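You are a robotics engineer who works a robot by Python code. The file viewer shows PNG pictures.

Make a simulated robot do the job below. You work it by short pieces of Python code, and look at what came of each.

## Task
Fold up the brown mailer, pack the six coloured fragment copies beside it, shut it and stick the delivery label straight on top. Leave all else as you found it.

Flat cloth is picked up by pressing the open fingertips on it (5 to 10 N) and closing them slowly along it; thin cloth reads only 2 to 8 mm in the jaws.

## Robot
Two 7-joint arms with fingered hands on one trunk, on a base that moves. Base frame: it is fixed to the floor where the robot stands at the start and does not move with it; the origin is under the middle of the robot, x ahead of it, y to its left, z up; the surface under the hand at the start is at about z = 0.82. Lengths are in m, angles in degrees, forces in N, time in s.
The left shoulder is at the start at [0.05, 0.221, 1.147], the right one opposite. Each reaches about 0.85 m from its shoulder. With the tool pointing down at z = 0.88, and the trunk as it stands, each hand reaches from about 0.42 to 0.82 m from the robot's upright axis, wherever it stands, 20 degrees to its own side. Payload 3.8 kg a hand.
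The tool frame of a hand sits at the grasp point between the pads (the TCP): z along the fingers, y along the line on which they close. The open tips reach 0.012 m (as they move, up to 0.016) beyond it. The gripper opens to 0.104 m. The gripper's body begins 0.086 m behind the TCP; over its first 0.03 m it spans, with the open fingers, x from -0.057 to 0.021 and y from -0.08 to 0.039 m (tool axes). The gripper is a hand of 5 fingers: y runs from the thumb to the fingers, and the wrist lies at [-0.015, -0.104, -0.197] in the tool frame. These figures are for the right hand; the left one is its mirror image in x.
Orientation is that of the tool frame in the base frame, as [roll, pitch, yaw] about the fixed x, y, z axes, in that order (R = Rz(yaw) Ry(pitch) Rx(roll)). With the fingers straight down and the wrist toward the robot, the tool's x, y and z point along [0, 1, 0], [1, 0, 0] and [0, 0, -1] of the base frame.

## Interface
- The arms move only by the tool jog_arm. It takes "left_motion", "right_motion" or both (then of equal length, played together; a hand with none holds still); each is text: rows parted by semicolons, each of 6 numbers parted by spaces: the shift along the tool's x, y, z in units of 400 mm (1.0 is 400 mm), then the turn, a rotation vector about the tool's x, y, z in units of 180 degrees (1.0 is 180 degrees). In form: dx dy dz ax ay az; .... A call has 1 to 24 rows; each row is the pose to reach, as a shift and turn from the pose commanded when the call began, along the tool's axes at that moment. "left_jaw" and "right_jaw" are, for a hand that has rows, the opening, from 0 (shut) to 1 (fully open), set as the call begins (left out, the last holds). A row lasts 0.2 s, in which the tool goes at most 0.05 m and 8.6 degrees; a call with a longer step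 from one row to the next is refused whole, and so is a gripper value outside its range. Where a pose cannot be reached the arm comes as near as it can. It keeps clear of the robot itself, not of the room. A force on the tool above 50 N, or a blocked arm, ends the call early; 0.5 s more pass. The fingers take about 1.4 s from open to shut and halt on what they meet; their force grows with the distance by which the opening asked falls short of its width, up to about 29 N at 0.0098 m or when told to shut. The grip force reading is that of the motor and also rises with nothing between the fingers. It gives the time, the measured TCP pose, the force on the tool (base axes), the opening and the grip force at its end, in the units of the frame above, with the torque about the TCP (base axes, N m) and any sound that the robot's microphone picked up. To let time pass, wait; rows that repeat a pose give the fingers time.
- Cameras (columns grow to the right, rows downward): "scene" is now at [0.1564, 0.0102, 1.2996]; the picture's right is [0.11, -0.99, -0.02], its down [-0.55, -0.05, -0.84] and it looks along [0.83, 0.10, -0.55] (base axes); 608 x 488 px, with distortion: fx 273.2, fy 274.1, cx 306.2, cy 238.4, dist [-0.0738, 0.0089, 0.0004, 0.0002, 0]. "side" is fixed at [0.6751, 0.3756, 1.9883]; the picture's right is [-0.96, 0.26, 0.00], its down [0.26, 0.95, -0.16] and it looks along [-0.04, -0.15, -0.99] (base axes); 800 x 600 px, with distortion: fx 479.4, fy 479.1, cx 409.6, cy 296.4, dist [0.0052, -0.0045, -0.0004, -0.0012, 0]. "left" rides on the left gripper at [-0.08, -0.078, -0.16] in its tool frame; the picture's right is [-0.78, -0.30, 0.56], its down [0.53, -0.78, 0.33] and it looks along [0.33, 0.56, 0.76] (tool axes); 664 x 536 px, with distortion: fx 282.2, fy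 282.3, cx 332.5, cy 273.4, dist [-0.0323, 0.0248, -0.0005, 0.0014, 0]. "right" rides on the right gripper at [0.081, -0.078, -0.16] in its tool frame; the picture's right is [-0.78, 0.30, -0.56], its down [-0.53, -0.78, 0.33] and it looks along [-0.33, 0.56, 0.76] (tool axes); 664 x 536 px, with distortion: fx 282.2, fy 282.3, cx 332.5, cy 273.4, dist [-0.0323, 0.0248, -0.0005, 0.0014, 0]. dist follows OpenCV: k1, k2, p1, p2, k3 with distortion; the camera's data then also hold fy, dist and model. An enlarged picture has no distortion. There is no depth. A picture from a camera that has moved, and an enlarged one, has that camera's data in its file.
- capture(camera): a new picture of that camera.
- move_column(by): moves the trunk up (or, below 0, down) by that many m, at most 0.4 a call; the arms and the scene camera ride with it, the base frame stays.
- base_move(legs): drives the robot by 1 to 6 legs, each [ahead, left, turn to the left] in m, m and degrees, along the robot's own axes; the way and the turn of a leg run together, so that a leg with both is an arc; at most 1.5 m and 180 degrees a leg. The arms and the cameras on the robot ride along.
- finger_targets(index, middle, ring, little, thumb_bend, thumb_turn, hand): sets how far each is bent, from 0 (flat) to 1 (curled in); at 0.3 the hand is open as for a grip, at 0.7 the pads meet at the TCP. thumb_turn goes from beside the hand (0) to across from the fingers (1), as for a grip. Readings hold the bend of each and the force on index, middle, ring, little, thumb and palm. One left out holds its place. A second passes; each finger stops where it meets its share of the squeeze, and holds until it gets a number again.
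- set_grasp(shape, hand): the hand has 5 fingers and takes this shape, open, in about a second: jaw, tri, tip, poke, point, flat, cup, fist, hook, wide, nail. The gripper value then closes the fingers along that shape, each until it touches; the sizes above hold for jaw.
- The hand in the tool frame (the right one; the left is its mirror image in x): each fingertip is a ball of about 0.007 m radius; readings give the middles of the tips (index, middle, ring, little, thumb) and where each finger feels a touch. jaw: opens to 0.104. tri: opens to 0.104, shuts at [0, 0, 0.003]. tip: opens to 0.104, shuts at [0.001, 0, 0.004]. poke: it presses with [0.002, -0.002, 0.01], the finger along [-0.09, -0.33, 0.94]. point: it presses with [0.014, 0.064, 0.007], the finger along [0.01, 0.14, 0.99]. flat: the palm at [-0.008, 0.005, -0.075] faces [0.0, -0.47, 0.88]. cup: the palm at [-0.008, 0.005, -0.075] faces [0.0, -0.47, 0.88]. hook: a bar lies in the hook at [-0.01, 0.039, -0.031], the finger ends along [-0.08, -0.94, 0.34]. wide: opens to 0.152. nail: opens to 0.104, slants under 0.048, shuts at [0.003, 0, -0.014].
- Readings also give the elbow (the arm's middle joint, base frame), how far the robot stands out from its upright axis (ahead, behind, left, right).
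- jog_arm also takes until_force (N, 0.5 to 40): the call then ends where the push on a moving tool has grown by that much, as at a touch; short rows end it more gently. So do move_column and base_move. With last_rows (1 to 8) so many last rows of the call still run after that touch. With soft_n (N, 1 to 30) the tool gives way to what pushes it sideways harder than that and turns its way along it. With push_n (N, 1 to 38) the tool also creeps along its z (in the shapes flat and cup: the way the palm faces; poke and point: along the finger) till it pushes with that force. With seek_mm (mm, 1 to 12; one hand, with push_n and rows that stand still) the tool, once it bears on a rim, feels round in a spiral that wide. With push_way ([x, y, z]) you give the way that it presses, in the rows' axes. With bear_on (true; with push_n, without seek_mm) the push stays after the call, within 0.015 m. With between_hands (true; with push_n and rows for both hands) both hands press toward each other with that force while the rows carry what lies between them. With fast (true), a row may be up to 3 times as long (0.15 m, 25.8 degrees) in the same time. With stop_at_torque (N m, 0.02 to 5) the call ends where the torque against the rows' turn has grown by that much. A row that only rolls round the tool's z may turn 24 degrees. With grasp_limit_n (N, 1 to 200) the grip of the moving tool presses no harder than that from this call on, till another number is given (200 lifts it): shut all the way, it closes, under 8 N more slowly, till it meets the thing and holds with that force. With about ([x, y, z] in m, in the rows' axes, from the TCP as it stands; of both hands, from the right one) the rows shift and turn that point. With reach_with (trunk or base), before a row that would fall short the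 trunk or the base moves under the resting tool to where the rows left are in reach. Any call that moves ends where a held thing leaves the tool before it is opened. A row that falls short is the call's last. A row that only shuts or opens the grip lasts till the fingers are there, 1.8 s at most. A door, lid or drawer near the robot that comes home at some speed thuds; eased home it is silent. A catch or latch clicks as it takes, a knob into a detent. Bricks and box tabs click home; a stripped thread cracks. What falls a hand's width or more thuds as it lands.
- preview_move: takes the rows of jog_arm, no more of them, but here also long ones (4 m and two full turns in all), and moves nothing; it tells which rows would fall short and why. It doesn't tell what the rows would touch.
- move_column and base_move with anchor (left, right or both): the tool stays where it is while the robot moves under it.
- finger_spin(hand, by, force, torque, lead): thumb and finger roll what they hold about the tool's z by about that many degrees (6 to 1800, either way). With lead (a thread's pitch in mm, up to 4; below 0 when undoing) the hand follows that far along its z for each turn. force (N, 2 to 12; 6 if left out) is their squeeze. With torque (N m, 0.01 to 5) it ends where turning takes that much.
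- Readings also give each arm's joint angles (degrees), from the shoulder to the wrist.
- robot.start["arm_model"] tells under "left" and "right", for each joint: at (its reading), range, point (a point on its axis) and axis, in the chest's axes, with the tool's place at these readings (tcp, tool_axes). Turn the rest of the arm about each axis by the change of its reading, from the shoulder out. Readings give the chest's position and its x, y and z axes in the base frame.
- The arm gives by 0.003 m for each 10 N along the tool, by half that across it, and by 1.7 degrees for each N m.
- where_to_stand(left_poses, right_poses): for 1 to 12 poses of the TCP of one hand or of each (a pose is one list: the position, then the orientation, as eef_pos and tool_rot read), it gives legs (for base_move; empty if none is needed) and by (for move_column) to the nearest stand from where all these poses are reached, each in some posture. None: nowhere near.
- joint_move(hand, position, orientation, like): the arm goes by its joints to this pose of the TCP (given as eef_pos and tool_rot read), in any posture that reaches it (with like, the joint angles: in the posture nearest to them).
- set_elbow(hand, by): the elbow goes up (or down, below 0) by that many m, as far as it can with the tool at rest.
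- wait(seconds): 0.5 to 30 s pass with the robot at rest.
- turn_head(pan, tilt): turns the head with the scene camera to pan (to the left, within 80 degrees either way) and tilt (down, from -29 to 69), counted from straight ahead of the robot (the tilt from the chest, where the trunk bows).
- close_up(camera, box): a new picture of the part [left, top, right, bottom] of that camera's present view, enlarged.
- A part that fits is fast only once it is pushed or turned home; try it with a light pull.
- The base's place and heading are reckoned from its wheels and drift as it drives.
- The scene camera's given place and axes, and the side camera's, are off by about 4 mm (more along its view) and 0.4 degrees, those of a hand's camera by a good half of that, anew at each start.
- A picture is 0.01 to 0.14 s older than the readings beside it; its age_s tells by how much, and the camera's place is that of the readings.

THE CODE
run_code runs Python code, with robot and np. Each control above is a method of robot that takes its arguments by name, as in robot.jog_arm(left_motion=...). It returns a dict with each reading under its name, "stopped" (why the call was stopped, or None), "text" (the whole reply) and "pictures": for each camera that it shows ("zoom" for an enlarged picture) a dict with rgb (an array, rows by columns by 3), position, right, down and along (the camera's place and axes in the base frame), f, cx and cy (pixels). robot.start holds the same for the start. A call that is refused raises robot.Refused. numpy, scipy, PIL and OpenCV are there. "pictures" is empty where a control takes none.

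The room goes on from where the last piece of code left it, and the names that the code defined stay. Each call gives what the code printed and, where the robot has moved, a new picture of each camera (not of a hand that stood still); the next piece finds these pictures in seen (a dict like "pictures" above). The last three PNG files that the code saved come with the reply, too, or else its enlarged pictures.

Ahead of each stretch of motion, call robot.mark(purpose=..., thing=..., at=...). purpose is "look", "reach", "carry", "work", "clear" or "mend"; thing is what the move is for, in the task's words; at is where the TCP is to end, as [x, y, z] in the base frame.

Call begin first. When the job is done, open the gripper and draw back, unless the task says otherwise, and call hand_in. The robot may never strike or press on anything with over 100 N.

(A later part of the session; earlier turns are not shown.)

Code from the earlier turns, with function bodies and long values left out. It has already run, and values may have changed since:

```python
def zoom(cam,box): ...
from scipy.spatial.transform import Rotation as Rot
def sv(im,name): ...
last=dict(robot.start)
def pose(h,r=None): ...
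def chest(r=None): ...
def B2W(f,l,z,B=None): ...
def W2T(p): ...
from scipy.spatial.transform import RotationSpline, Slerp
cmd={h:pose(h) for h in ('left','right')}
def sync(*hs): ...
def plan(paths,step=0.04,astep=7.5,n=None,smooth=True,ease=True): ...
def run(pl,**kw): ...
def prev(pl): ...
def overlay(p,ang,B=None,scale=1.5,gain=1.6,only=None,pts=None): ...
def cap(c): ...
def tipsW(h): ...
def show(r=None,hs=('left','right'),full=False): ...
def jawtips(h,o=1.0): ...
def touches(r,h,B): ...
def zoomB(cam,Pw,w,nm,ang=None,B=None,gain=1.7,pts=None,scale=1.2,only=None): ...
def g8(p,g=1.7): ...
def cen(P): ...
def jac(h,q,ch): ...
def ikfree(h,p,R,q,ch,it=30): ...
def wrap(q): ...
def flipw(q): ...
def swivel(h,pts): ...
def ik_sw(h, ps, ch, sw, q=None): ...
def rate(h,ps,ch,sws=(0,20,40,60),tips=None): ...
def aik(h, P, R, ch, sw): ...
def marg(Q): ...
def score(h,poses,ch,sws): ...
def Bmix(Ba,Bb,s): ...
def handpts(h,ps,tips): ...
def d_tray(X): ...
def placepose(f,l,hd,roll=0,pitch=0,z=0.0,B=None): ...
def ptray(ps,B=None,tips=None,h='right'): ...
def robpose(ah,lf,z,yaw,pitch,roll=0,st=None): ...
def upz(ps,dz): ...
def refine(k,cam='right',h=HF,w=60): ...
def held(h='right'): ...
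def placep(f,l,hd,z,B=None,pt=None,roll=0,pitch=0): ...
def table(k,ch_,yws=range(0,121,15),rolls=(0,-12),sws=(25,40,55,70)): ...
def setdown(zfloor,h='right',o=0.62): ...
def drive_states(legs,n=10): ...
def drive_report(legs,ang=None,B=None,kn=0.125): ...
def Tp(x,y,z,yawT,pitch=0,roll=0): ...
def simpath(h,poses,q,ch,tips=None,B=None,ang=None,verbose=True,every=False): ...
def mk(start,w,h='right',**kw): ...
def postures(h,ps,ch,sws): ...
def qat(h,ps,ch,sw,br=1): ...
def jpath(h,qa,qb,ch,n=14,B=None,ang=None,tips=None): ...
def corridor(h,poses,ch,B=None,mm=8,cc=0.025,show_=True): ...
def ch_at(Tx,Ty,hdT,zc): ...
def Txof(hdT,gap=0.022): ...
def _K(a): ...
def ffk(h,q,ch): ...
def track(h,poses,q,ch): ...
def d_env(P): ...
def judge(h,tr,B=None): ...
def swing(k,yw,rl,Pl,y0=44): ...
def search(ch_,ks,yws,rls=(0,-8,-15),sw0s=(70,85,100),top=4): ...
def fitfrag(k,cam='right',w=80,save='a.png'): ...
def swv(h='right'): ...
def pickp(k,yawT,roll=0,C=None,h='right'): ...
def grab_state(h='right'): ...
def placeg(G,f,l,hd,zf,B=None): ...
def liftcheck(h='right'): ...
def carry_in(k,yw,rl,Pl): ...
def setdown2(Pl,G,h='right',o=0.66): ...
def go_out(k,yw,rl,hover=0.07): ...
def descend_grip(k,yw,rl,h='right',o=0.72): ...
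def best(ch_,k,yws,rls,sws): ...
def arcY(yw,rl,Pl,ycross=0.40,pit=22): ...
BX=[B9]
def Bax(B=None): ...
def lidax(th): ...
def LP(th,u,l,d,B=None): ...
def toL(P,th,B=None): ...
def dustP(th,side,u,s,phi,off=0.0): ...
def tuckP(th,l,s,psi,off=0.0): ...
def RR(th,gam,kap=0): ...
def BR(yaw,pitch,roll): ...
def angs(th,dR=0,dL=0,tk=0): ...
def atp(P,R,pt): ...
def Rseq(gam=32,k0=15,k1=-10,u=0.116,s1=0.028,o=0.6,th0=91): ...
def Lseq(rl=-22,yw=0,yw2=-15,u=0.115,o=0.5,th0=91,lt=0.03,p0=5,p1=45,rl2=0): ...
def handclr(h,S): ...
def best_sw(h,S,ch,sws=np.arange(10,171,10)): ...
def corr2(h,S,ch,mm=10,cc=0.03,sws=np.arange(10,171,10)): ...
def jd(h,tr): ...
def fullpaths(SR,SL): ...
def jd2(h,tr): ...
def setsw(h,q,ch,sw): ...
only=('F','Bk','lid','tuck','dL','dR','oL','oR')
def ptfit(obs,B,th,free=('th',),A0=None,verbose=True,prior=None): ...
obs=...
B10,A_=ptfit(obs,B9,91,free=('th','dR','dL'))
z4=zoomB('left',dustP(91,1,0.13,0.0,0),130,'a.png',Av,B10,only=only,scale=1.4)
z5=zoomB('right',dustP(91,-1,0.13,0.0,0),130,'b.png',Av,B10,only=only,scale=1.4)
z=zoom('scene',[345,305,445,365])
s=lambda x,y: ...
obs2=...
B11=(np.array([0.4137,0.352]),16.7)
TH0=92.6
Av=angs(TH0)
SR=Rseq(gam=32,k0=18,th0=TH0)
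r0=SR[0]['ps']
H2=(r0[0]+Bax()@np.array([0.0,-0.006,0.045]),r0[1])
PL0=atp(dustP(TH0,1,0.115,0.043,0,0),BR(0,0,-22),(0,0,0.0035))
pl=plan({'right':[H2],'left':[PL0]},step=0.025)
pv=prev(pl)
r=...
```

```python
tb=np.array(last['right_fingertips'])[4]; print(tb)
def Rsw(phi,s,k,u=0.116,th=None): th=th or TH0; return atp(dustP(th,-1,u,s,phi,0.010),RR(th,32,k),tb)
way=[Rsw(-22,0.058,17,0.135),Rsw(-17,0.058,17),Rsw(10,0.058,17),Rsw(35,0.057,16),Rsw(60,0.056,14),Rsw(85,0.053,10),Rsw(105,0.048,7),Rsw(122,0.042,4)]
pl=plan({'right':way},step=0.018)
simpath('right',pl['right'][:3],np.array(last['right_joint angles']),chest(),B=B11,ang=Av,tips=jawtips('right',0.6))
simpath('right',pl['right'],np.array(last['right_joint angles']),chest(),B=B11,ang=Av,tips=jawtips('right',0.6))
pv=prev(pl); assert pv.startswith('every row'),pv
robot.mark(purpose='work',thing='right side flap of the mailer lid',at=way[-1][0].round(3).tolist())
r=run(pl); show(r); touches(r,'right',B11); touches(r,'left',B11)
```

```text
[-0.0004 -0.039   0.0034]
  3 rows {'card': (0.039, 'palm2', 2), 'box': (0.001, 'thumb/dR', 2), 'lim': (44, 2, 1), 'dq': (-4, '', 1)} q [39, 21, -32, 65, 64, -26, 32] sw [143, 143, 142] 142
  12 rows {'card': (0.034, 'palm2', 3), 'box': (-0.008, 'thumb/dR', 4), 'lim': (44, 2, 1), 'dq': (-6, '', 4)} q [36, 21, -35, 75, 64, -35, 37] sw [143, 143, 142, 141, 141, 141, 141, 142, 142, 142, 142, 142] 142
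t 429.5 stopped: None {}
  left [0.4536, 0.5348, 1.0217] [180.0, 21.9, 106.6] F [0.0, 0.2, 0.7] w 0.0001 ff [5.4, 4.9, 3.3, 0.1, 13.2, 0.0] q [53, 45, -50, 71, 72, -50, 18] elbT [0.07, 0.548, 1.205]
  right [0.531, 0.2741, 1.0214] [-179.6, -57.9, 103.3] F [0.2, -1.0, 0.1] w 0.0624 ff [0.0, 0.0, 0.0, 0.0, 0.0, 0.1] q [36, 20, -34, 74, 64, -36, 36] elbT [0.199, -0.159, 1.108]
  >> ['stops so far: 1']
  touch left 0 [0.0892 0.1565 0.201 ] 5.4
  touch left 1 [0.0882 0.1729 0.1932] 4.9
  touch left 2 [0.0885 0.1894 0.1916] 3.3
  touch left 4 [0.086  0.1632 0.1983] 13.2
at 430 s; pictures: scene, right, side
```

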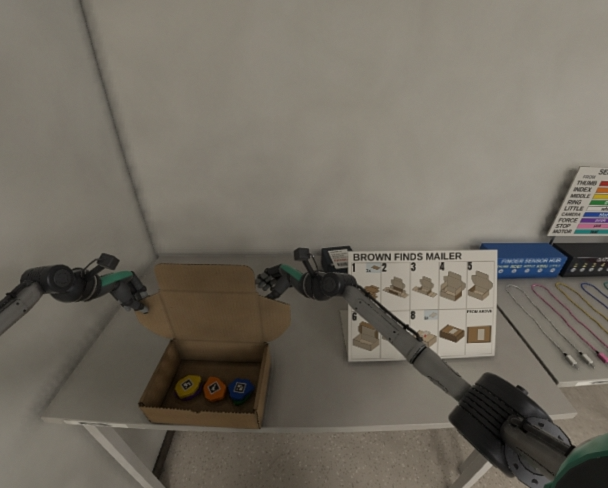

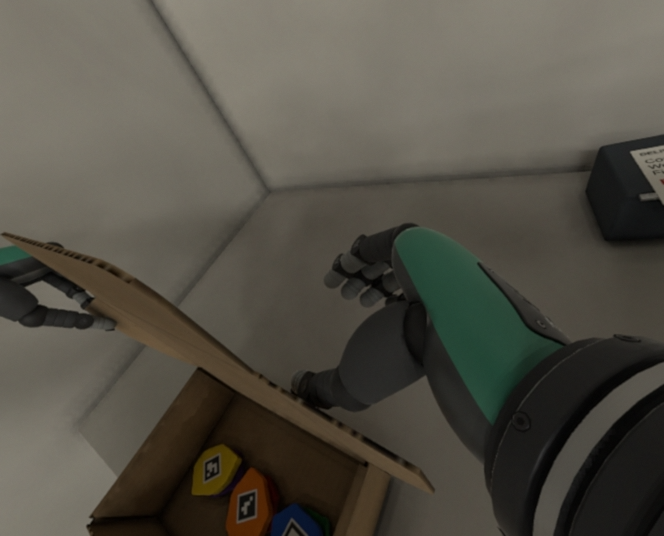

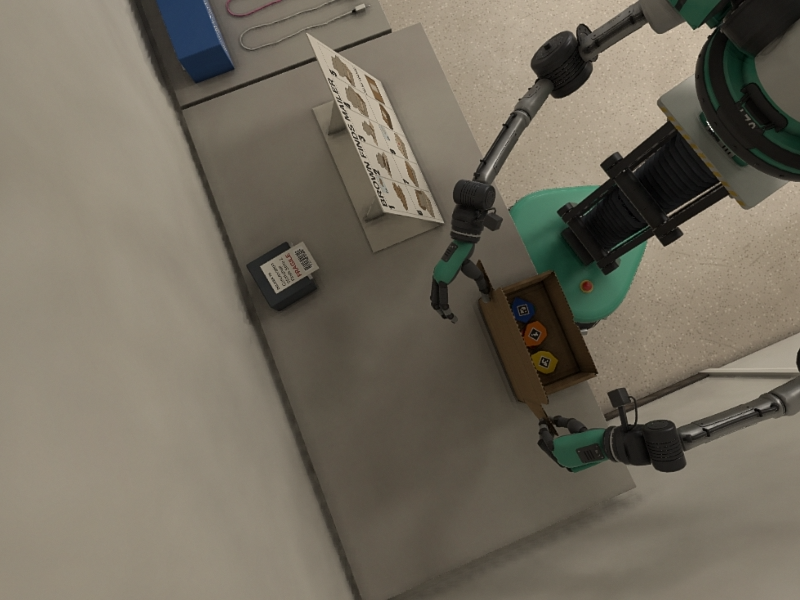

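```python
pL=cap('left'); pR=cap('right')
z1=zoom('right',[60,290,460,536]); sv(g8(z1,1.6),'a.png'); sv(g8(pL,1.6),'b.png')
z3=zoom('side',[440,230,640,450]); sv(g8(z3,1.8),'c.png')
```

```text
at 430 s; pictures: a.png, b.png, c.png
```

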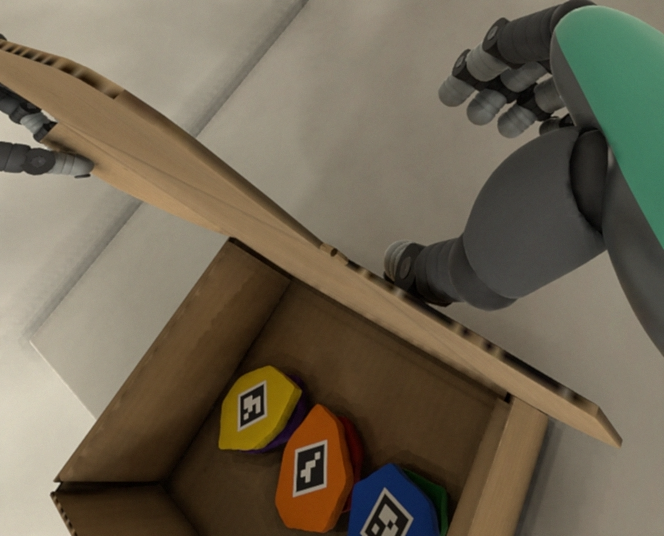

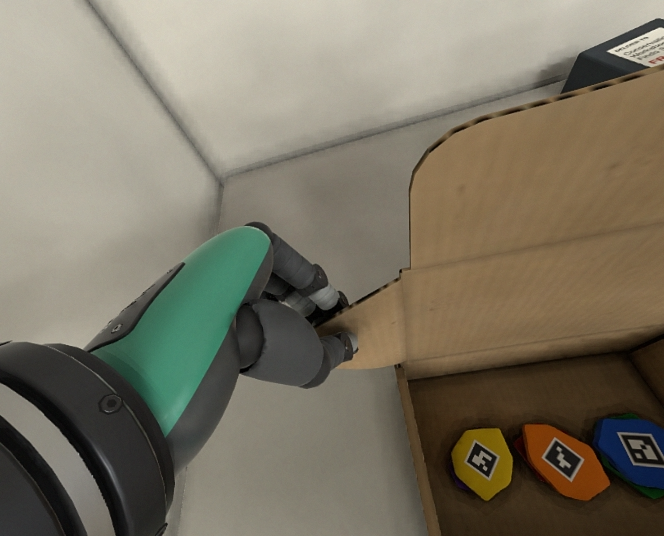

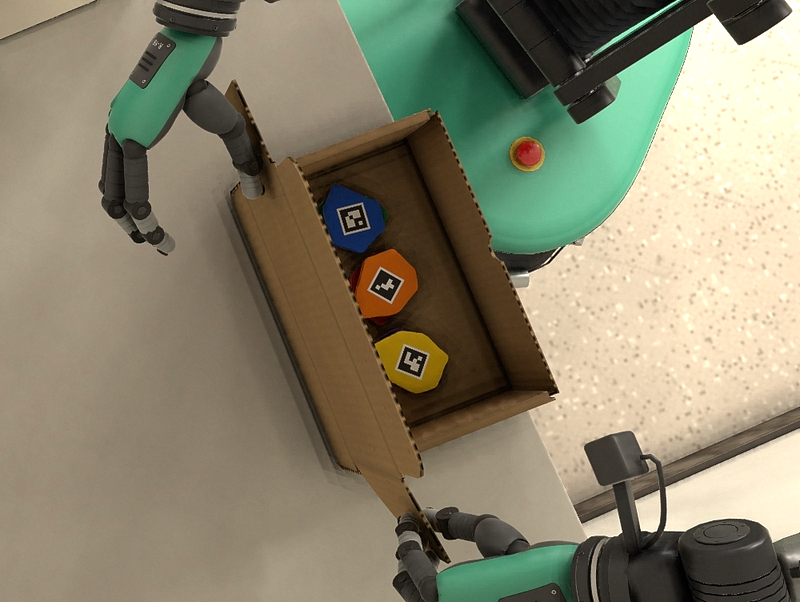

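```python
obs3=[(z1,(596,404),('dR',0.132,0.0725,0)),(z1,(620,444),('dR',0.072,0.0725,0)),(z1,(330,250),('lid',0.164,-0.1175,0)),(z1,(230,238),('b',0.085,0.130,0.083)),(z1,(55,481),('b',-0.085,0.130,0.083)),
      (pL,(400,271),('lid',0.164,0.1175,0)),(pL,(410,267),('lid',0.164,0.112,0)),(pL,(395,366),('b',0.085,0.130,0.083))]
B12,A_=ptfit(obs3,(B11[0]+[-0.03,0],5.),88,free=('th','dR'))
ptfit([(z3,(430,111),('b',-0.085,-0.130,0.083)),(z3,(556,399),('b',-0.085,0.130,0.083)),(z3,(340,468),('b',0.086,0.130,0.0)),(z3,(234,80),('dR',0.132,0.0725,0)),(z3,(448,562),('dL',0.132,0.0725,0))],B12,88,free=('th','dR','dL'))
print(W2T(np.array([B2W(f,l,0,B12) for f in (-0.085,0.085) for l in (-0.128,0.128)])).round(3), W2T(np.r_[B12[0],0]))
BX[0]=B12
print('thumb in lid frame',toL(tipsW('right'),A_['th']).round(4)); print('L tips',toL(tipsW('left'),A_['th']).round(4))
sv(overlay(z1,angs(A_['th'],A_['dR']),B12,only=only),'a.png'); sv(overlay(pL,angs(A_['th'],A_['dR']),B12,only=only),'b.png')
```

```text
[0.3809 0.369 ] 4.64 {'th': 91.9, 'dR': 1.1, 'dL': 0.0, 'tk': 0.0} res mm [[4.0, 2.5], [5.0, -0.2], [1.0, 1.0], [-1.3, -2.2], [-2.5, 2.6], [-4.1, -0.1], [-3.9, 0.9], [-6.0, -4.5]]
[0.37   0.3736] 5.25 {'th': 94.1, 'dR': 3.7, 'dL': 12.5, 'tk': 0.0} res mm [[0.1, -2.3], [-0.2, 0.8], [-0.1, 1.0], [-0.4, -1.0], [0.6, 1.2]]
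[[0.333 0.194 0.82 ]
 [0.345 0.45  0.82 ]
 [0.503 0.187 0.82 ]
 [0.515 0.442 0.82 ]] [0.42412248 0.31837467 0.        ]
thumb in lid frame [[ 0.1242 -0.0943 -0.0886]
 [ 0.1098 -0.1034 -0.09  ]
 [ 0.0984 -0.1143 -0.0932]
 [ 0.0922 -0.1322 -0.0976]
 [ 0.1178 -0.11   -0.0137]]
L tips [[1.183e-01 1.532e-01 2.000e-04]
 [1.109e-01 1.699e-01 3.200e-03]
 [1.077e-01 1.853e-01 6.500e-03]
 [1.132e-01 2.027e-01 1.080e-02]
 [1.155e-01 1.573e-01 1.370e-02]]
at 430 s; pictures: a.png, b.png
```

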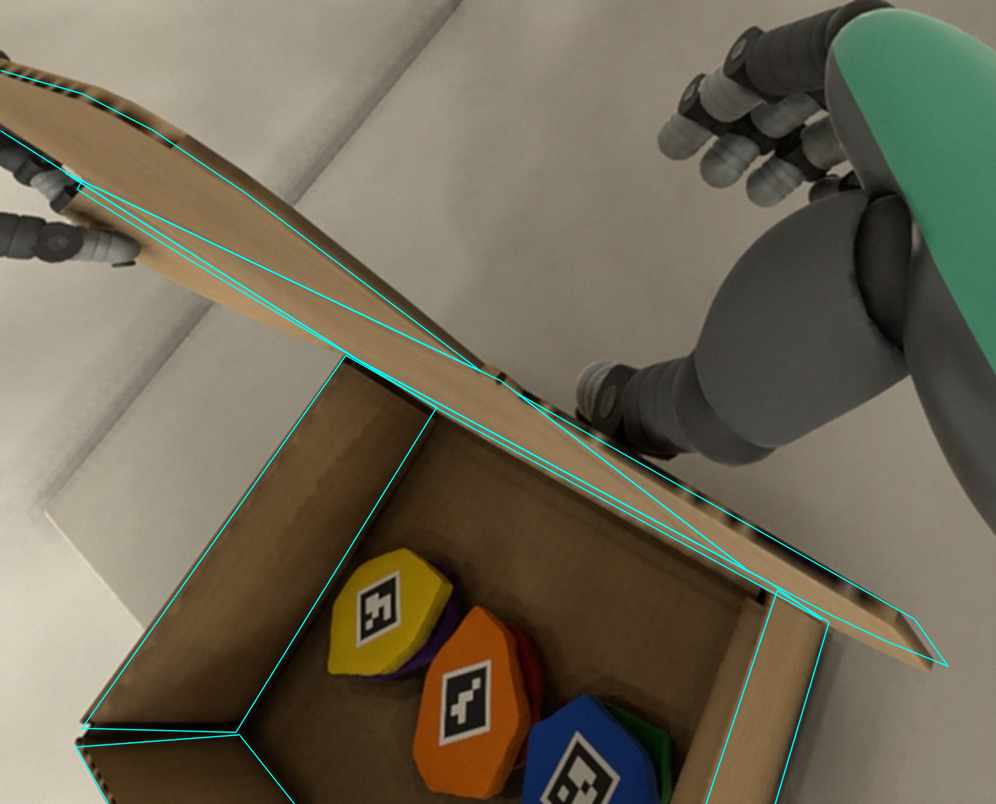

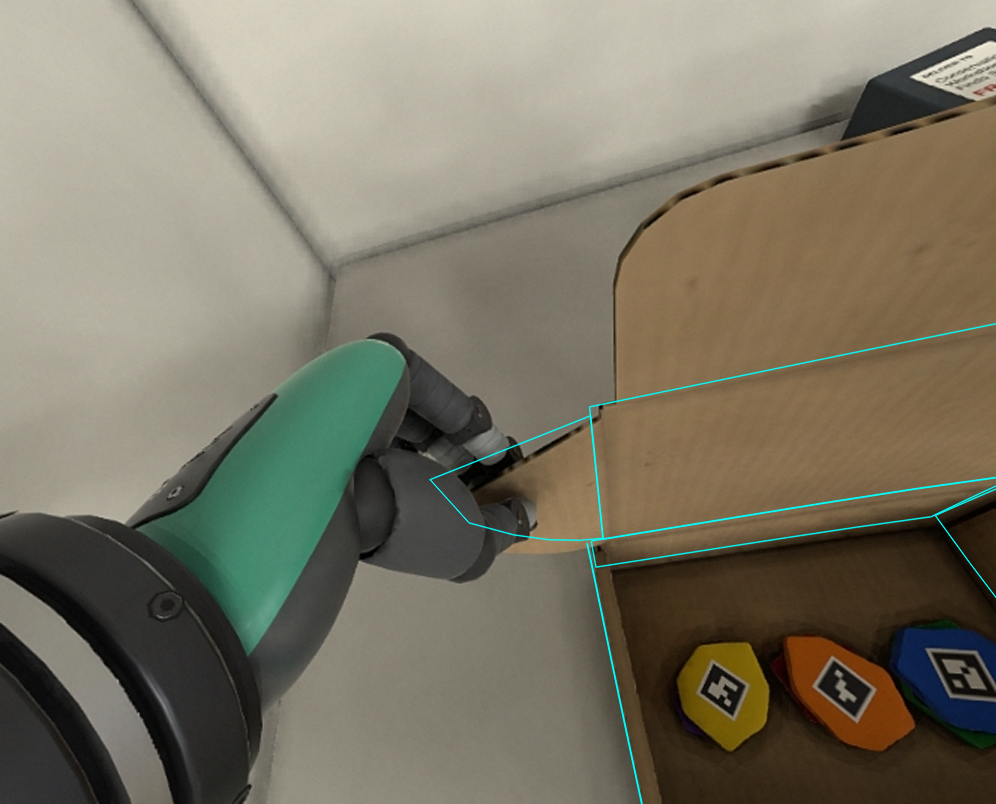

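```python
B12=(np.array([0.3785,0.3685]),4.9); BX[0]=B12; TH0=92.5; sync(); ch=chest()
print('thumb',toL(tipsW('right')[4],TH0).round(4))
def Rpin(phi,kap,s=0.05,u=0.112,gam=32): return atp(dustP(TH0,-1,u,s,phi,0),RR(TH0,gam,kap),(0,0,0.0035))
P0=Rpin(2,2); c0=cmd['right']
U_,L_,N_=[Bax()@a for a in lidax(TH0)]
w1=(c0[0]-c0[1][:,2]*0.04-N_*0.006,c0[1]); w2=(P0[0]-P0[1][:,2]*0.045-N_*0.035+U_*0.016,P0[1]); w3=(P0[0]-P0[1][:,2]*0.04+U_*0.012+N_*0.0,P0[1])
wayA=[w1,w2,w3,P0]; plA=plan({'right':wayA},step=0.025)
q=simpath('right',plA['right'],np.array(last['right_joint angles']),ch,B=B12,ang=angs(TH0,2,12),tips=jawtips('right',0.5),every=True)
tw=[Rpin(20,25),Rpin(45,47),Rpin(70,63),Rpin(95,78)]
tr=track('right',mk(P0,tw,h='right',step=0.02),q,ch); print(jd2('right',tr))
for x in tr: print('   ',np.round(W2T(x[5]),2),np.round(x[0]).astype(int),int(swivel('right',[0,x[1],0,x[2],0,x[3]])),np.round(W2T(x[3]),2))
handclr('right',[dict(ps=p,A=angs(TH0,f,12),o=0.03) for p,f in zip(tw,(20,45,70,95))])
```

```text
thumb [ 0.118  -0.1101 -0.0143]
0 [0.57 0.2  1.03] [ 36  21 -34  74  66 -37  35] 143 {'card': (0.098, 'j6'), 'box': (0.0, 'thumb/dR'), 'lim': (44, 2)}
1 [0.57 0.18 1.04] [ 36  23 -32  75  68 -39  34] 142 {'card': (0.086, 'palm2'), 'box': (0.014, 'thumb/dR'), 'lim': (46, 2)}
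2 [0.57 0.16 1.05] [ 34  26 -31  80  66 -39  38] 140 {'card': (0.071, 'palm2'), 'box': (0.017, 'thumb/dR'), 'lim': (49, 2)}
3 [0.56 0.14 1.05] [ 31  30 -29  86  63 -39  43] 138 {'card': (0.06, 'palm2'), 'box': (0.016, 'thumb/dR'), 'lim': (53, 2)}
4 [0.55 0.12 1.05] [ 27  33 -28  91  59 -39  49] 137 {'card': (0.057, 'f3'), 'box': (0.015, 'thumb/dR'), 'lim': (53, 4)}
5 [0.53 0.11 1.05] [ 22  35 -25  99  52 -39  58] 136 {'card': (0.063, 'f3'), 'box': (0.017, 'thumb/dR'), 'lim': (45, 4)}
6 [0.51 0.11 1.05] [ 18  36 -25 104  48 -39  62] 136 {'card': (0.079, 'f3'), 'box': (0.025, 'thumb/dR'), 'lim': (40, 4)}
7 [0.5  0.12 1.04] [ 16  34 -25 104  45 -38  63] 138 {'card': (0.088, 'f3'), 'box': (0.026, 'f0/dR'), 'lim': (40, 4)}
8 [0.5  0.14 1.02] [ 17  31 -27 101  42 -37  63] 140 {'card': (0.093, 'f3'), 'box': (0.025, 'f0/dR'), 'lim': (43, 4)}
9 [0.5  0.14 1.02] [ 17  30 -28 100  41 -36  63] 141 {'card': (0.096, 'f3'), 'box': (0.026, 'f0/dR'), 'lim': (44, 4)}
  10 rows {'card': (0.057, 'f3', 4), 'box': (0.0, 'thumb/dR', 0), 'lim': (40, 4, 6), 'dq': (-9, '', 5)} q [17, 30, -28, 100, 41, -36, 63] sw [143, 142, 140, 138, 137, 136, 136, 138, 140, 141] 141
{'cl': 0.197, 'lim': -46, 'j': 2, 'dq': 24, 'err': 0.0, 'd': 0.55, 'sw': (-169, 176), 'q6': 3}
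    [0.5  0.14 1.02] [ 14  27 -26 102  33 -36  67] 144 [ 0.38 -0.02  1.11]
    [0.5  0.15 1.02] [  8  21 -23 105  17 -35  72] 153 [ 0.35 -0.    1.1 ]
    [0.49 0.15 1.02] [  2  13 -20 108   2 -34  75] 164 [0.33 0.02 1.09]
    [0.49 0.15 1.02] [ -3   4 -18 109 -12 -31  78] 176 [0.3  0.04 1.08]
    [0.48 0.15 1.02] [ -8  -6 -15 108 -28 -26  80] -169 [0.28 0.06 1.07]
    [0.47 0.16 1.02] [-13 -20 -11 106 -45 -16  82] -150 [0.27 0.09 1.06]
    [0.47 0.16 1.02] [-18 -45   0 103 -66   4  82] -119 [0.25 0.11 1.05]
    [0.46 0.17 1.02] [-14 -65  17  98 -63  24  63] -91 [0.24 0.14 1.03]
    [0.46 0.18 1.02] [ -8 -70  27  91 -52  35  47] -82 [0.23 0.17 1.02]
    [0.46 0.19 1.02] [ -1 -69  34  83 -41  45  36] -79 [0.23 0.21 1.  ]
    [0.45 0.2  1.02] [  6 -66  39  72 -31  56  26] -79 [0.24 0.24 0.99]
    [0.45 0.2  1.02] [ 10 -64  41  66 -27  62  22] -80 [0.24 0.26 0.98]
   [0.487 0.148 1.017] wr [0.31 0.03 1.08] {'dR': (-1, 'f0')}
   [0.468 0.161 1.018] wr [0.25 0.11 1.05] {'dR': (-3, 'f0')}
   [0.457 0.181 1.018] wr [0.23 0.18 1.01] {'dR': (-4, 'f0')}
   [0.455 0.203 1.018] wr [0.24 0.26 0.98] {'dR': (-5, 'f0')}
at 430 s; pictures: none, as the robot has not moved
```

```python
for gam in (32,45,60):
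    P0=Rpin(2,2,gam=gam); w3=(P0[0]-P0[1][:,2]*0.04+U_*0.012,P0[1]); w2=(w3[0]-N_*0.035,Slerp([0,1],Rot.from_matrix([c0[1],P0[1]]))(0.7).as_matrix())
    tw=[Rpin(20,22,gam=gam),Rpin(45,44,gam=gam),Rpin(75,64,gam=gam)]
    tr=track('right',mk(c0,[w1,w2,w3,P0]+tw,h='right',step=0.025),np.array(last['right_joint angles']),ch); print(gam,jd2('right',tr))
    for x in tr[8::2]+tr[-1:]: print('   ',np.round(W2T(x[5]),2),np.round(x[0]).astype(int),int(swivel('right',[0,x[1],0,x[2],0,x[3]])),np.round(W2T(x[3]),2))
    corr2('right',[dict(ps=p) for p in [P0]+tw],ch)
print(prev({'right':mk(c0,[w1,w2,w3,Rpin(2,2),Rpin(45,44),Rpin(75,64)],h='right',step=0.04)}))
```

```text
32 {'cl': 0.113, 'lim': -46, 'j': 2, 'dq': 23, 'err': 0.0, 'd': 0.53, 'sw': (-171, 173), 'q6': 1}
    [0.5  0.14 1.02] [ 16  29 -27 100  38 -36  64] 142 [ 0.38 -0.02  1.11]
    [0.49 0.15 1.02] [  3  15 -21 108   6 -35  75] 161 [0.33 0.01 1.09]
    [0.48 0.15 1.02] [ -8  -5 -16 109 -25 -27  79] -171 [0.28 0.06 1.07]
    [0.47 0.16 1.02] [-18 -42  -2 104 -65   1  83] -122 [0.25 0.11 1.05]
    [0.46 0.18 1.02] [ -8 -70  27  91 -52  35  47] -82 [0.23 0.18 1.02]
    [0.46 0.18 1.02] [ -5 -70  31  87 -46  40  41] -79 [0.23 0.19 1.01]
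   [0.5  0.14 1.02] sssssBww--BBBBBBB d 0.45 [[76, 50, -107, 100, -11, -18, 165], [39, 48, -61, 100, 29, -22, 101], [18, 30, -29, 100, 41, -35, 64]]
   [0.49 0.15 1.02] ssssswwww-------- d 0.41 [[76, 45, -115, 109, -21, -54, 176], [40, 46, -72, 109, -22, -45, 147], [13, 31, -39, 109, -16, -37, 114]]
   [0.47 0.16 1.02] sssssswww+BBBBBBB d 0.43 [[75, 27, -121, 105, -18, -91, -179], [47, 34, -90, 105, -37, -80, 161], [19, 27, -59, 105, -52, -65, 144]]
   [0.46 0.18 1.02] sssssswwwwwBBBBBB d 0.49 [[70, 7, -124, 87, -10, -113, -175], [50, 15, -99, 87, -39, -105, 166], [28, 13, -73, 87, -64, -90, 154]]
45 {'cl': 0.113, 'lim': 18, 'j': 2, 'dq': 17, 'err': 0.0, 'd': 0.53, 'sw': (-177, 179), 'q6': 36}
    [0.5  0.15 1.02] [ 23  31 -34 103  29 -48  71] 138 [0.39 0.   1.15]
    [0.49 0.15 1.02] [ 12  24 -32 110  -1 -48  84] 148 [0.33 0.03 1.12]
    [0.48 0.15 1.02] [  3  13 -31 110 -33 -45  95] 164 [0.29 0.07 1.09]
    [0.47 0.16 1.02] [ -3   3 -33 105 -68 -45 113] 179 [0.25 0.12 1.06]
    [0.46 0.18 1.02] [ -1  -3 -38  92 -94 -56 133] -175 [0.23 0.17 1.02]
    [0.46 0.19 1.02] [  1  -5 -39  88 -99 -60 137] -175 [0.23 0.19 1.01]
   [0.5  0.14 1.02] sssssw--BBBBBBBB- d 0.44 [[82, 48, -108, 102, 21, -27, 131], [46, 46, -64, 102, 32, -38, 94], [23, 30, -32, 102, 32, -49, 67]]
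   [0.49 0.15 1.02] sssssww---------- d 0.40 [[80, 43, -114, 110, -7, -57, 157], [44, 45, -74, 110, -11, -54, 129], [17, 31, -41, 110, -11, -49, 100]]
   [0.47 0.16 1.02] ssssswww-BBBBBBBB d 0.42 [[76, 26, -121, 106, -14, -92, 167], [49, 33, -90, 106, -33, -82, 146], [21, 26, -59, 106, -48, -67, 128]]
   [0.46 0.19 1.02] sssssswwwwBBBBBBB d 0.49 [[71, 7, -124, 88, -13, -114, 171], [50, 15, -99, 88, -41, -105, 152], [27, 14, -73, 88, -66, -89, 141]]
60 {'cl': 0.113, 'lim': 33, 'j': 2, 'dq': 13, 'err': 0.0, 'd': 0.53, 'sw': (132, 154), 'q6': 36}
    [0.5  0.15 1.02] [ 34  31 -43 102  25 -63  71] 133 [0.39 0.04 1.18]
    [0.49 0.15 1.02] [ 26  30 -45 109   0 -62  85] 136 [0.34 0.06 1.15]
    [0.48 0.15 1.02] [ 20  26 -49 110 -27 -64  96] 142 [0.29 0.09 1.12]
    [0.47 0.16 1.02] [ 16  20 -54 105 -53 -67 108] 149 [0.25 0.13 1.07]
    [0.46 0.18 1.02] [ 17  12 -59  93 -74 -75 120] 153 [0.23 0.17 1.03]
    [0.46 0.19 1.02] [ 17  10 -61  89 -78 -78 123] 154 [0.23 0.19 1.01]
   [0.5  0.15 1.02] sssssBBBBBBBB---- d 0.44 [[86, 43, -108, 101, 38, -42, 112], [53, 42, -68, 101, 34, -55, 88], [30, 27, -37, 101, 24, -65, 66]]
   [0.49 0.15 1.02] sssss------------ d 0.40 [[84, 39, -113, 110, 6, -64, 139], [50, 41, -76, 110, -2, -65, 113], [23, 28, -45, 110, -9, -62, 87]]
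   [0.47 0.16 1.02] sssssw----BBBBBBB d 0.42 [[78, 25, -120, 106, -10, -93, 151], [51, 31, -90, 106, -29, -85, 130], [23, 25, -60, 106, -46, -71, 111]]
   [0.46 0.19 1.02] sssssswwwwBBBBBBB d 0.48 [[71, 8, -124, 89, -16, -113, 155], [50, 16, -99, 89, -44, -103, 137], [27, 14, -72, 89, -68, -87, 126]]
every row is in reach
right fingertips at the last pose, as now bent (base frame): [[0.451, 0.218, 1.04], [0.452, 0.209, 1.025], [0.449, 0.198, 1.013], [0.44, 0.183, 1.005], [0.411, 0.271, 1.001]]
at 430 s; pictures: scene, side
```

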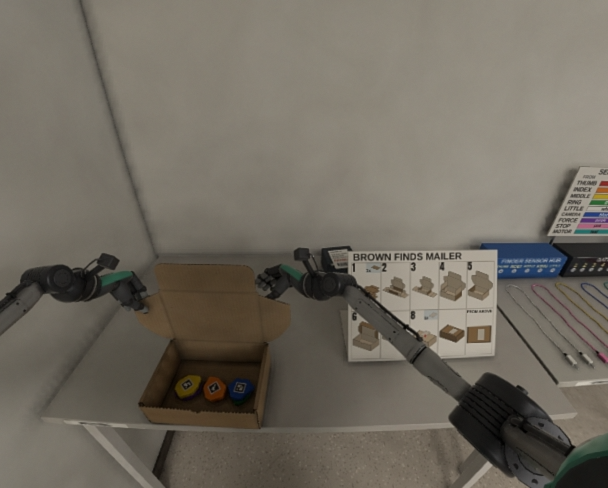

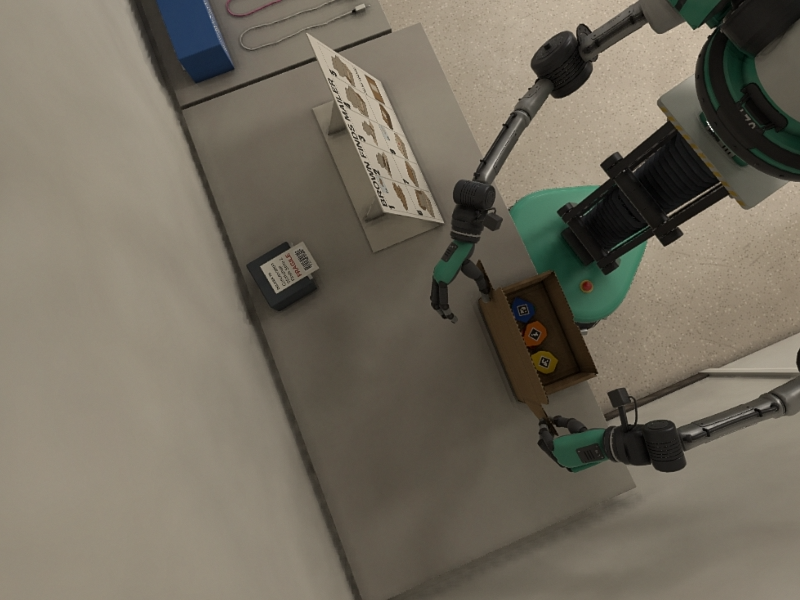

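```python
def Rtw(th,gam,kap): return Rot.from_rotvec(-np.radians(kap)*(Bax()@lidax(th)[0])).as_matrix()@RR(th,gam,0)
def Rpin(phi,kap,s=0.05,u=0.112,gam=32): return atp(dustP(TH0,-1,u,s,phi,0),Rtw(TH0,gam,kap),(0,0,0.0035))
for gam in (32,45,55):
    P0=Rpin(2,2,gam=gam); w3=(P0[0]-P0[1][:,2]*0.04+U_*0.008,P0[1]); w2=(w3[0]-N_*0.035,Slerp([0,1],Rot.from_matrix([c0[1],P0[1]]))(0.7).as_matrix())
    tw=[Rpin(20,22,gam=gam),Rpin(45,46,gam=gam),Rpin(75,70,gam=gam)]
    tr=track('right',mk(c0,[w1,w2,w3,P0]+tw,h='right',step=0.025),np.array(last['right_joint angles']),ch); print(gam,jd2('right',tr))
    for x in tr[8::2]+tr[-1:]: print('   ',np.round(W2T(x[5]),2),np.round(x[0]).astype(int),int(swivel('right',[0,x[1],0,x[2],0,x[3]])),np.round(W2T(x[3]),2))
    corr2('right',[dict(ps=p) for p in [P0]+tw],ch)
    handclr('right',[dict(ps=p,A=angs(TH0,f,12),o=0.03) for p,f in zip(tw,(20,45,75))])
```

```text
32 {'cl': 0.113, 'lim': -2, 'j': 2, 'dq': 15, 'err': 0.0, 'd': 0.53, 'sw': (-177, 173), 'q6': 36}
    [0.5  0.15 1.02] [ 14  26 -26 103  30 -39  71] 146 [ 0.37 -0.01  1.11]
    [0.49 0.15 1.02] [  5  13 -21 110   0 -47  85] 164 [0.33 0.03 1.12]
    [0.48 0.15 1.02] [ -1  -2 -22 111 -28 -52  97] -177 [0.29 0.08 1.12]
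    [0.47 0.17 1.02] [ -4 -14 -26 107 -54 -58 111] -162 [0.27 0.15 1.12]
    [0.46 0.18 1.02] [ -1 -24 -28  96 -74 -68 127] -155 [0.26 0.21 1.12]
    [0.46 0.19 1.02] [  0 -26 -28  92 -78 -71 131] -154 [0.26 0.23 1.12]
   [0.5  0.14 1.02] sssssBww--BBBBBBB d 0.45 [[76, 50, -107, 100, -8, -18, 163], [40, 48, -61, 100, 31, -23, 100], [18, 30, -29, 100, 41, -36, 65]]
   [0.49 0.15 1.02] ssssswwww-------- d 0.41 [[80, 45, -114, 110, -5, -51, 173], [43, 46, -71, 110, -4, -49, 143], [16, 31, -39, 110, -3, -48, 112]]
   [0.47 0.16 1.02] sssss-wwwww---BBB d 0.41 [[82, 27, -117, 109, 10, -85, -174], [53, 33, -86, 109, -8, -86, 163], [25, 24, -57, 109, -24, -79, 141]]
   [0.46 0.19 1.02] ssssBBBwwwwwwwBBB d 0.47 [[81, 7, -115, 92, 30, -106, -162], [59, 12, -91, 92, 1, -111, 178], [36, 8, -68, 92, -28, -106, 157]]
   [0.488 0.148 1.018] wr [0.32 0.03 1.12] {'dR': (0, 'f1')}
   [0.469 0.161 1.018] wr [0.27 0.12 1.12] {'dR': (0, 'f1')}
   [0.456 0.185 1.019] wr [0.26 0.23 1.12] {'dR': (0, 'f0')}
45 {'cl': 0.113, 'lim': 13, 'j': 2, 'dq': 11, 'err': 0.0, 'd': 0.53, 'sw': (134, 172), 'q6': 36}
    [0.5  0.15 1.02] [ 23  29 -33 104  24 -53  77] 140 [0.38 0.01 1.15]
    [0.49 0.15 1.02] [ 17  22 -33 110   1 -64  93] 149 [0.34 0.05 1.15]
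    [0.48 0.16 1.02] [ 16  13 -37 110 -18 -76 105] 158 [0.31 0.1  1.15]
    [0.47 0.17 1.02] [ 16   4 -40 105 -33 -87 116] 165 [0.29 0.16 1.16]
    [0.46 0.18 1.02] [ 20  -6 -43  94 -44 -98 126] 171 [0.29 0.22 1.16]
    [0.46 0.19 1.02] [  21   -9  -43   91  -47 -100  128] 172 [0.29 0.24 1.16]
   [0.5  0.14 1.02] sssssw--BBBBBBBB- d 0.44 [[82, 48, -108, 101, 25, -28, 129], [46, 46, -64, 101, 34, -39, 94], [23, 30, -32, 101, 32, -51, 68]]
   [0.49 0.15 1.02] sssssww---------- d 0.41 [[84, 42, -112, 110, 16, -55, 154], [49, 43, -72, 110, 11, -61, 128], [23, 29, -41, 110, 4, -64, 102]]
   [0.47 0.16 1.02] ssss+++ww-------B d 0.42 [[85, 26, -113, 107, 25, -85, 173], [57, 30, -83, 107, 6, -91, 151], [31, 21, -55, 107, -14, -89, 128]]
   [0.46 0.19 1.02] ssssB+++wwwwwwwwB d 0.48 [[84, 7, -111, 91, 41, -103, -172], [62, 11, -87, 91, 13, -112, 169], [40, 5, -64, 91, -17, -112, 147]]
   [0.488 0.149 1.018] wr [0.34 0.05 1.15] {'dR': (0, 'f1')}
   [0.469 0.162 1.019] wr [0.29 0.14 1.16] {'dR': (0, 'f1')}
   [0.457 0.185 1.02 ] wr [0.29 0.24 1.16] {'dR': (0, 'f0')}
55 {'cl': 0.113, 'lim': 3, 'j': 6, 'dq': 9, 'err': 0.0, 'd': 0.53, 'sw': (132, 158), 'q6': 36}
    [0.5  0.15 1.02] [ 30  30 -40 103  22 -63  78] 136 [0.38 0.04 1.18]
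    [0.49 0.15 1.02] [ 28  24 -41 107   5 -75  94] 142 [0.35 0.08 1.18]
    [0.48 0.16 1.02] [ 27  17 -45 106  -8 -88 106] 147 [0.32 0.12 1.18]
    [0.47 0.17 1.02] [  29    8  -47  101  -19 -100  116] 152 [0.31 0.18 1.18]
    [0.46 0.18 1.02] [  32   -2  -49   90  -27 -109  126] 157 [0.31 0.23 1.18]
    [0.46 0.19 1.02] [  33   -5  -49   87  -28 -111  129] 158 [0.31 0.25 1.18]
   [0.5  0.15 1.02] sssssBBBBBBBBB--- d 0.44 [[85, 44, -108, 101, 37, -37, 116], [52, 43, -67, 101, 35, -50, 90], [29, 28, -35, 101, 27, -62, 67]]
   [0.49 0.15 1.02] sssssBBB--------- d 0.42 [[87, 38, -110, 107, 29, -61, 142], [54, 39, -73, 107, 19, -70, 119], [29, 26, -43, 107, 6, -75, 96]]
   [0.47 0.16 1.02] ssss++++B-------B d 0.43 [[87, 24, -110, 103, 36, -86, 163], [60, 27, -81, 103, 16, -95, 143], [35, 17, -55, 103, -7, -97, 121]]
   [0.46 0.19 1.02] sss+++++wwwwwwwww d 0.49 [[86, 7, -109, 87, 50, -102, 178], [64, 9, -84, 87, 22, -113, 162], [43, 3, -61, 87, -10, -115, 141]]
   [0.488 0.149 1.019] wr [0.35 0.08 1.18] {'dR': (0, 'f1')}
   [0.47  0.162 1.019] wr [0.31 0.16 1.18] {'dR': (0, 'f1')}
   [0.457 0.185 1.02 ] wr [0.31 0.25 1.18] {'dR': (0, 'f0')}
at 430 s; pictures: none, as the robot has not moved
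```

```python
BX[0]=B12; gam=40
P0=Rpin(2,2,gam=gam); w3=(P0[0]-P0[1][:,2]*0.04+U_*0.008,P0[1]); w2=(w3[0]-N_*0.035+U_*0.004,Slerp([0,1],Rot.from_matrix([c0[1],P0[1]]))(0.7).as_matrix())
plA=plan({'right':[w1,w2,w3,P0]},step=0.028)
q=simpath('right',plA['right'],np.array(last['right_joint angles']),ch,B=B12,ang=angs(TH0,2,12),tips=jawtips('right',0.45),every=True)
def Bmix(a,b,t): return (np.array(a[0])*(1-t)+np.array(b[0])*t,a[1]*(1-t)+b[1]*t)
tw=[]
for t,f,k in ((0.5,10,12),(0.9,24,27),(1,45,46),(1,68,64)):
    BX[0]=Bmix(B12,B11,t); tw.append(Rpin(f,k,gam=gam))
BX[0]=B12
tr=track('right',mk(P0,tw,h='right',step=0.02),q,ch); print(jd2('right',tr),np.round(tr[-1][0]))
pv=prev(plA); assert pv.startswith('every row'),pv
robot.mark(purpose='mend',thing='right side flap of the mailer lid',at=P0[0].round(3).tolist())
r=run(plA,right_jaw=0.45); show(r,hs=('right',))
z5=zoomB('right',dustP(TH0,-1,0.12,0.03,0),130,'b.png',angs(TH0,2,12),B12,only=only,scale=1.4)
```

```text
0 [0.57 0.2  1.03] [ 36  21 -34  74  66 -37  34] 143 {'card': (0.098, 'wrist'), 'box': (0.003, 'thumb/dR'), 'lim': (44, 2)}
1 [0.57 0.17 1.04] [ 36  24 -32  76  68 -39  34] 141 {'card': (0.081, 'palm2'), 'box': (0.018, 'thumb/dR'), 'lim': (47, 2)}
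2 [0.56 0.15 1.05] [ 33  28 -31  83  63 -40  42] 138 {'card': (0.066, 'palm2'), 'box': (0.018, 'thumb/dR'), 'lim': (51, 2)}
3 [0.55 0.12 1.05] [ 30  33 -30  91  58 -42  50] 136 {'card': (0.063, 'f3'), 'box': (0.014, 'thumb/dR'), 'lim': (53, 4)}
4 [0.53 0.11 1.05] [ 25  36 -29 100  48 -45  61] 134 {'card': (0.074, 'f3'), 'box': (0.014, 'thumb/dR'), 'lim': (44, 4)}
5 [0.5  0.12 1.05] [ 21  36 -29 106  40 -47  68] 135 {'card': (0.092, 'f3'), 'box': (0.025, 'f1/dR'), 'lim': (38, 4)}
6 [0.5  0.13 1.03] [ 22  33 -31 103  37 -46  68] 137 {'card': (0.097, 'f3'), 'box': (0.023, 'f0/dR'), 'lim': (41, 4)}
7 [0.5  0.14 1.02] [ 22  31 -32 101  35 -45  68] 139 {'card': (0.1, 'f3'), 'box': (0.023, 'f0/dR'), 'lim': (43, 4)}
  8 rows {'card': (0.063, 'f3', 3), 'box': (0.003, 'thumb/dR', 0), 'lim': (38, 4, 5), 'dq': (-11, '', 4)} q [22, 31, -32, 101, 35, -45, 68] sw [143, 141, 138, 136, 134, 135, 137, 139] 139
{'cl': 0.185, 'lim': 21, 'j': 2, 'dq': 11, 'err': 0.0, 'd': 0.46, 'sw': (139, 170), 'q6': 44} [ 18.  -1. -34.  96. -37. -76. 116.]
t 431.6 stopped: None {}
  right [0.4806, 0.2062, 1.0154] [-175.8, -50.1, 89.8] F [-0.3, -0.2, 0.1] w 0.0462 ff [0.0, 0.0, 0.0, 0.0, 0.1, 0.0] q [21, 30, -31, 101, 35, -45, 68] elbT [0.146, -0.221, 1.09]
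  >> ['stops so far: 1']
at 432 s; pictures: scene, right, side, b.png
```

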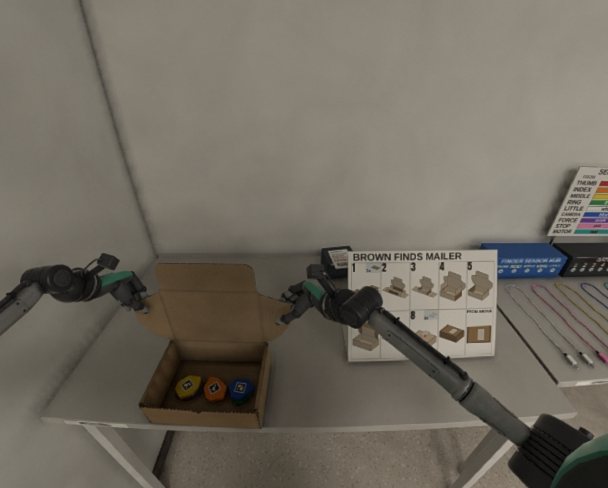

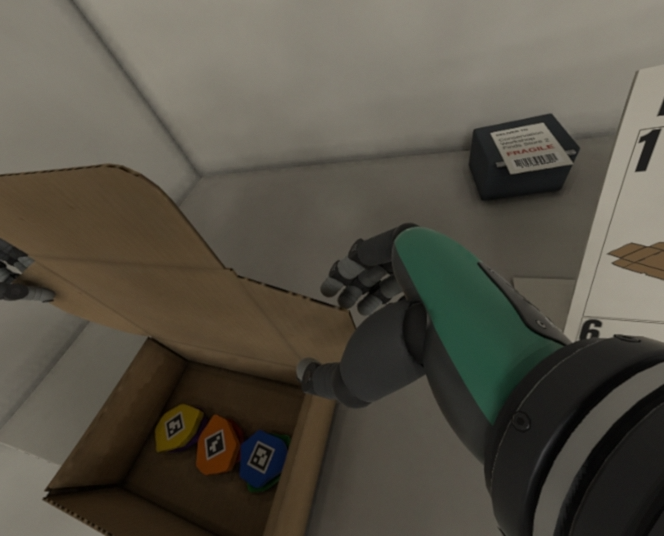

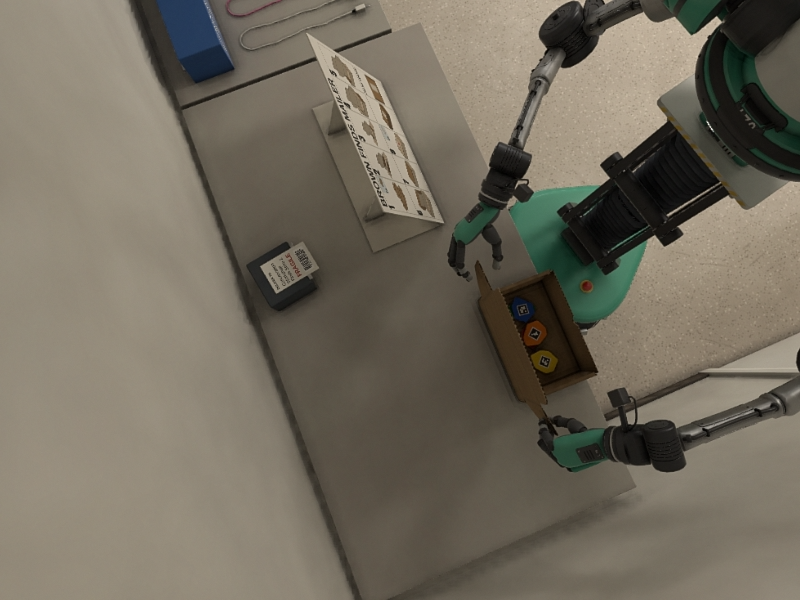

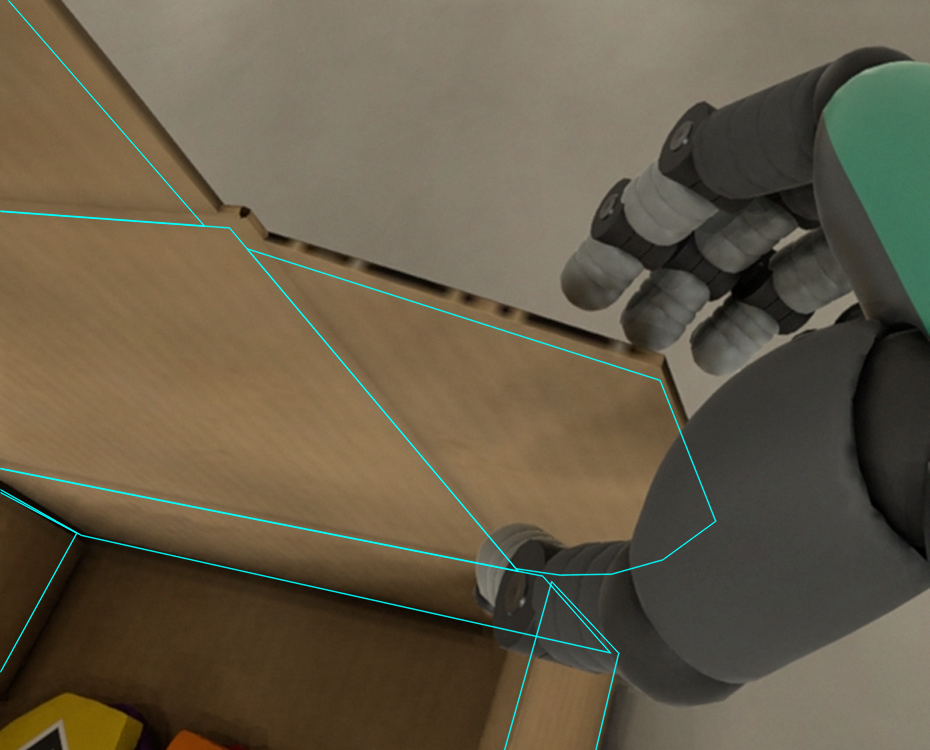

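```python
pL=cap('left'); pR=cap('right')
obs4=[(z5,s(244,210),('lid',0.164,-0.1175,0)),(z5,s(222,209),('lid',0.164,-0.112,0)),(z5,s(267,235),('lid',0.158,-0.1175,0)),(z5,s(664,358),('dR',0.132,0.0725,0)),(pR,(149,338),('b',0.085,0.130,0.083)),(pR,(44,490),('b',-0.085,0.130,0.083)),
      (pL,(400,271),('lid',0.164,0.1175,0)),(pL,(410,267),('lid',0.164,0.112,0)),(pL,(395,366),('b',0.085,0.130,0.083))]
B13,A_=ptfit(obs4,B12,92.5,free=('th','dR'))
BX[0]=B13; print(toL(pose('right')[0],A_['th']).round(4),toL(pose('left')[0],A_['th']).round(4))
sv(overlay(pL,angs(A_['th'],A_['dR'],12),B13,only=only),'a.png')
```

```text
[0.382  0.3649] 5.22 {'th': 92.0, 'dR': 1.5, 'dL': 0.0, 'tk': 0.0} res mm [[1.2, 1.4], [0.6, 1.3], [0.1, 0.6], [3.4, 0.9], [-1.8, -2.2], [0.9, 4.1], [-1.9, -1.1], [-1.8, -0.1], [-3.5, -5.6]]
[ 0.1123 -0.167   0.006 ] [0.1187 0.1624 0.0034]
at 432 s; pictures: a.png
```

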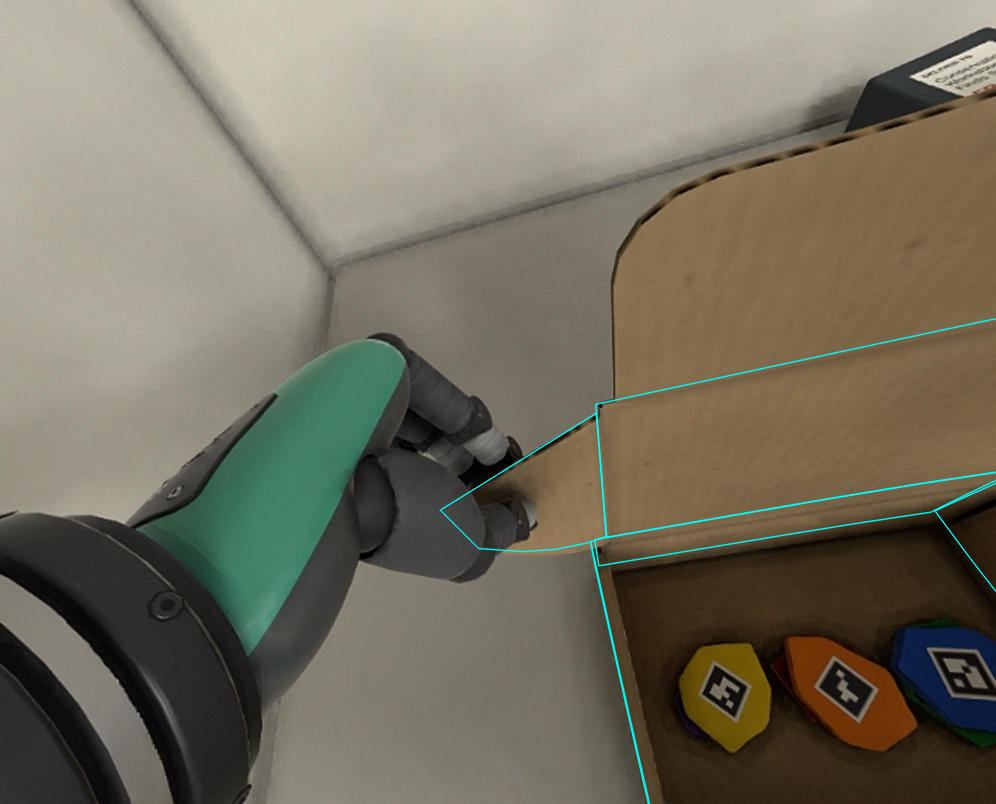

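```python
Pp=(cmd['right'][0]-N_*0.0045,cmd['right'][1])
r=run({'right':[Pp]*4},right_jaw=0.0,grasp_limit_n=200); show(r,hs=('right',)); touches(r,'right',B13)
TH0=92.6; tw=[]
for t,f,k in ((0.5,10,12),(0.9,24,27),(1,45,46),(1,68,64)):
    BX[0]=Bmix(B13,B11,t); tw.append(Rpin(f,k,s=0.0495,gam=40))
BX[0]=B11
pl=plan({'right':tw},step=0.018,astep=6); pv=prev(pl); assert pv.startswith('every row'),pv
if last['right_finger forces'][4]>8:
    robot.mark(purpose='work',thing='right side flap of the mailer lid',at=tw[-1][0].round(3).tolist())
    r=run(pl); show(r); touches(r,'right',B11); touches(r,'left',B11); print(swv('right'))
```

```text
t 432.9 stopped: None {}
  right [0.4855, 0.2059, 1.0152] [-175.8, -50.1, 89.8] F [1.0, -0.2, -0.4] w 0.0182 ff [0.0, 0.0, 0.0, 0.0, 0.1, 0.0] q [22, 30, -31, 100, 36, -44, 67] elbT [0.147, -0.221, 1.093]
  >> ['stops so far: 1']
at 433 s; pictures: scene, right, side
```

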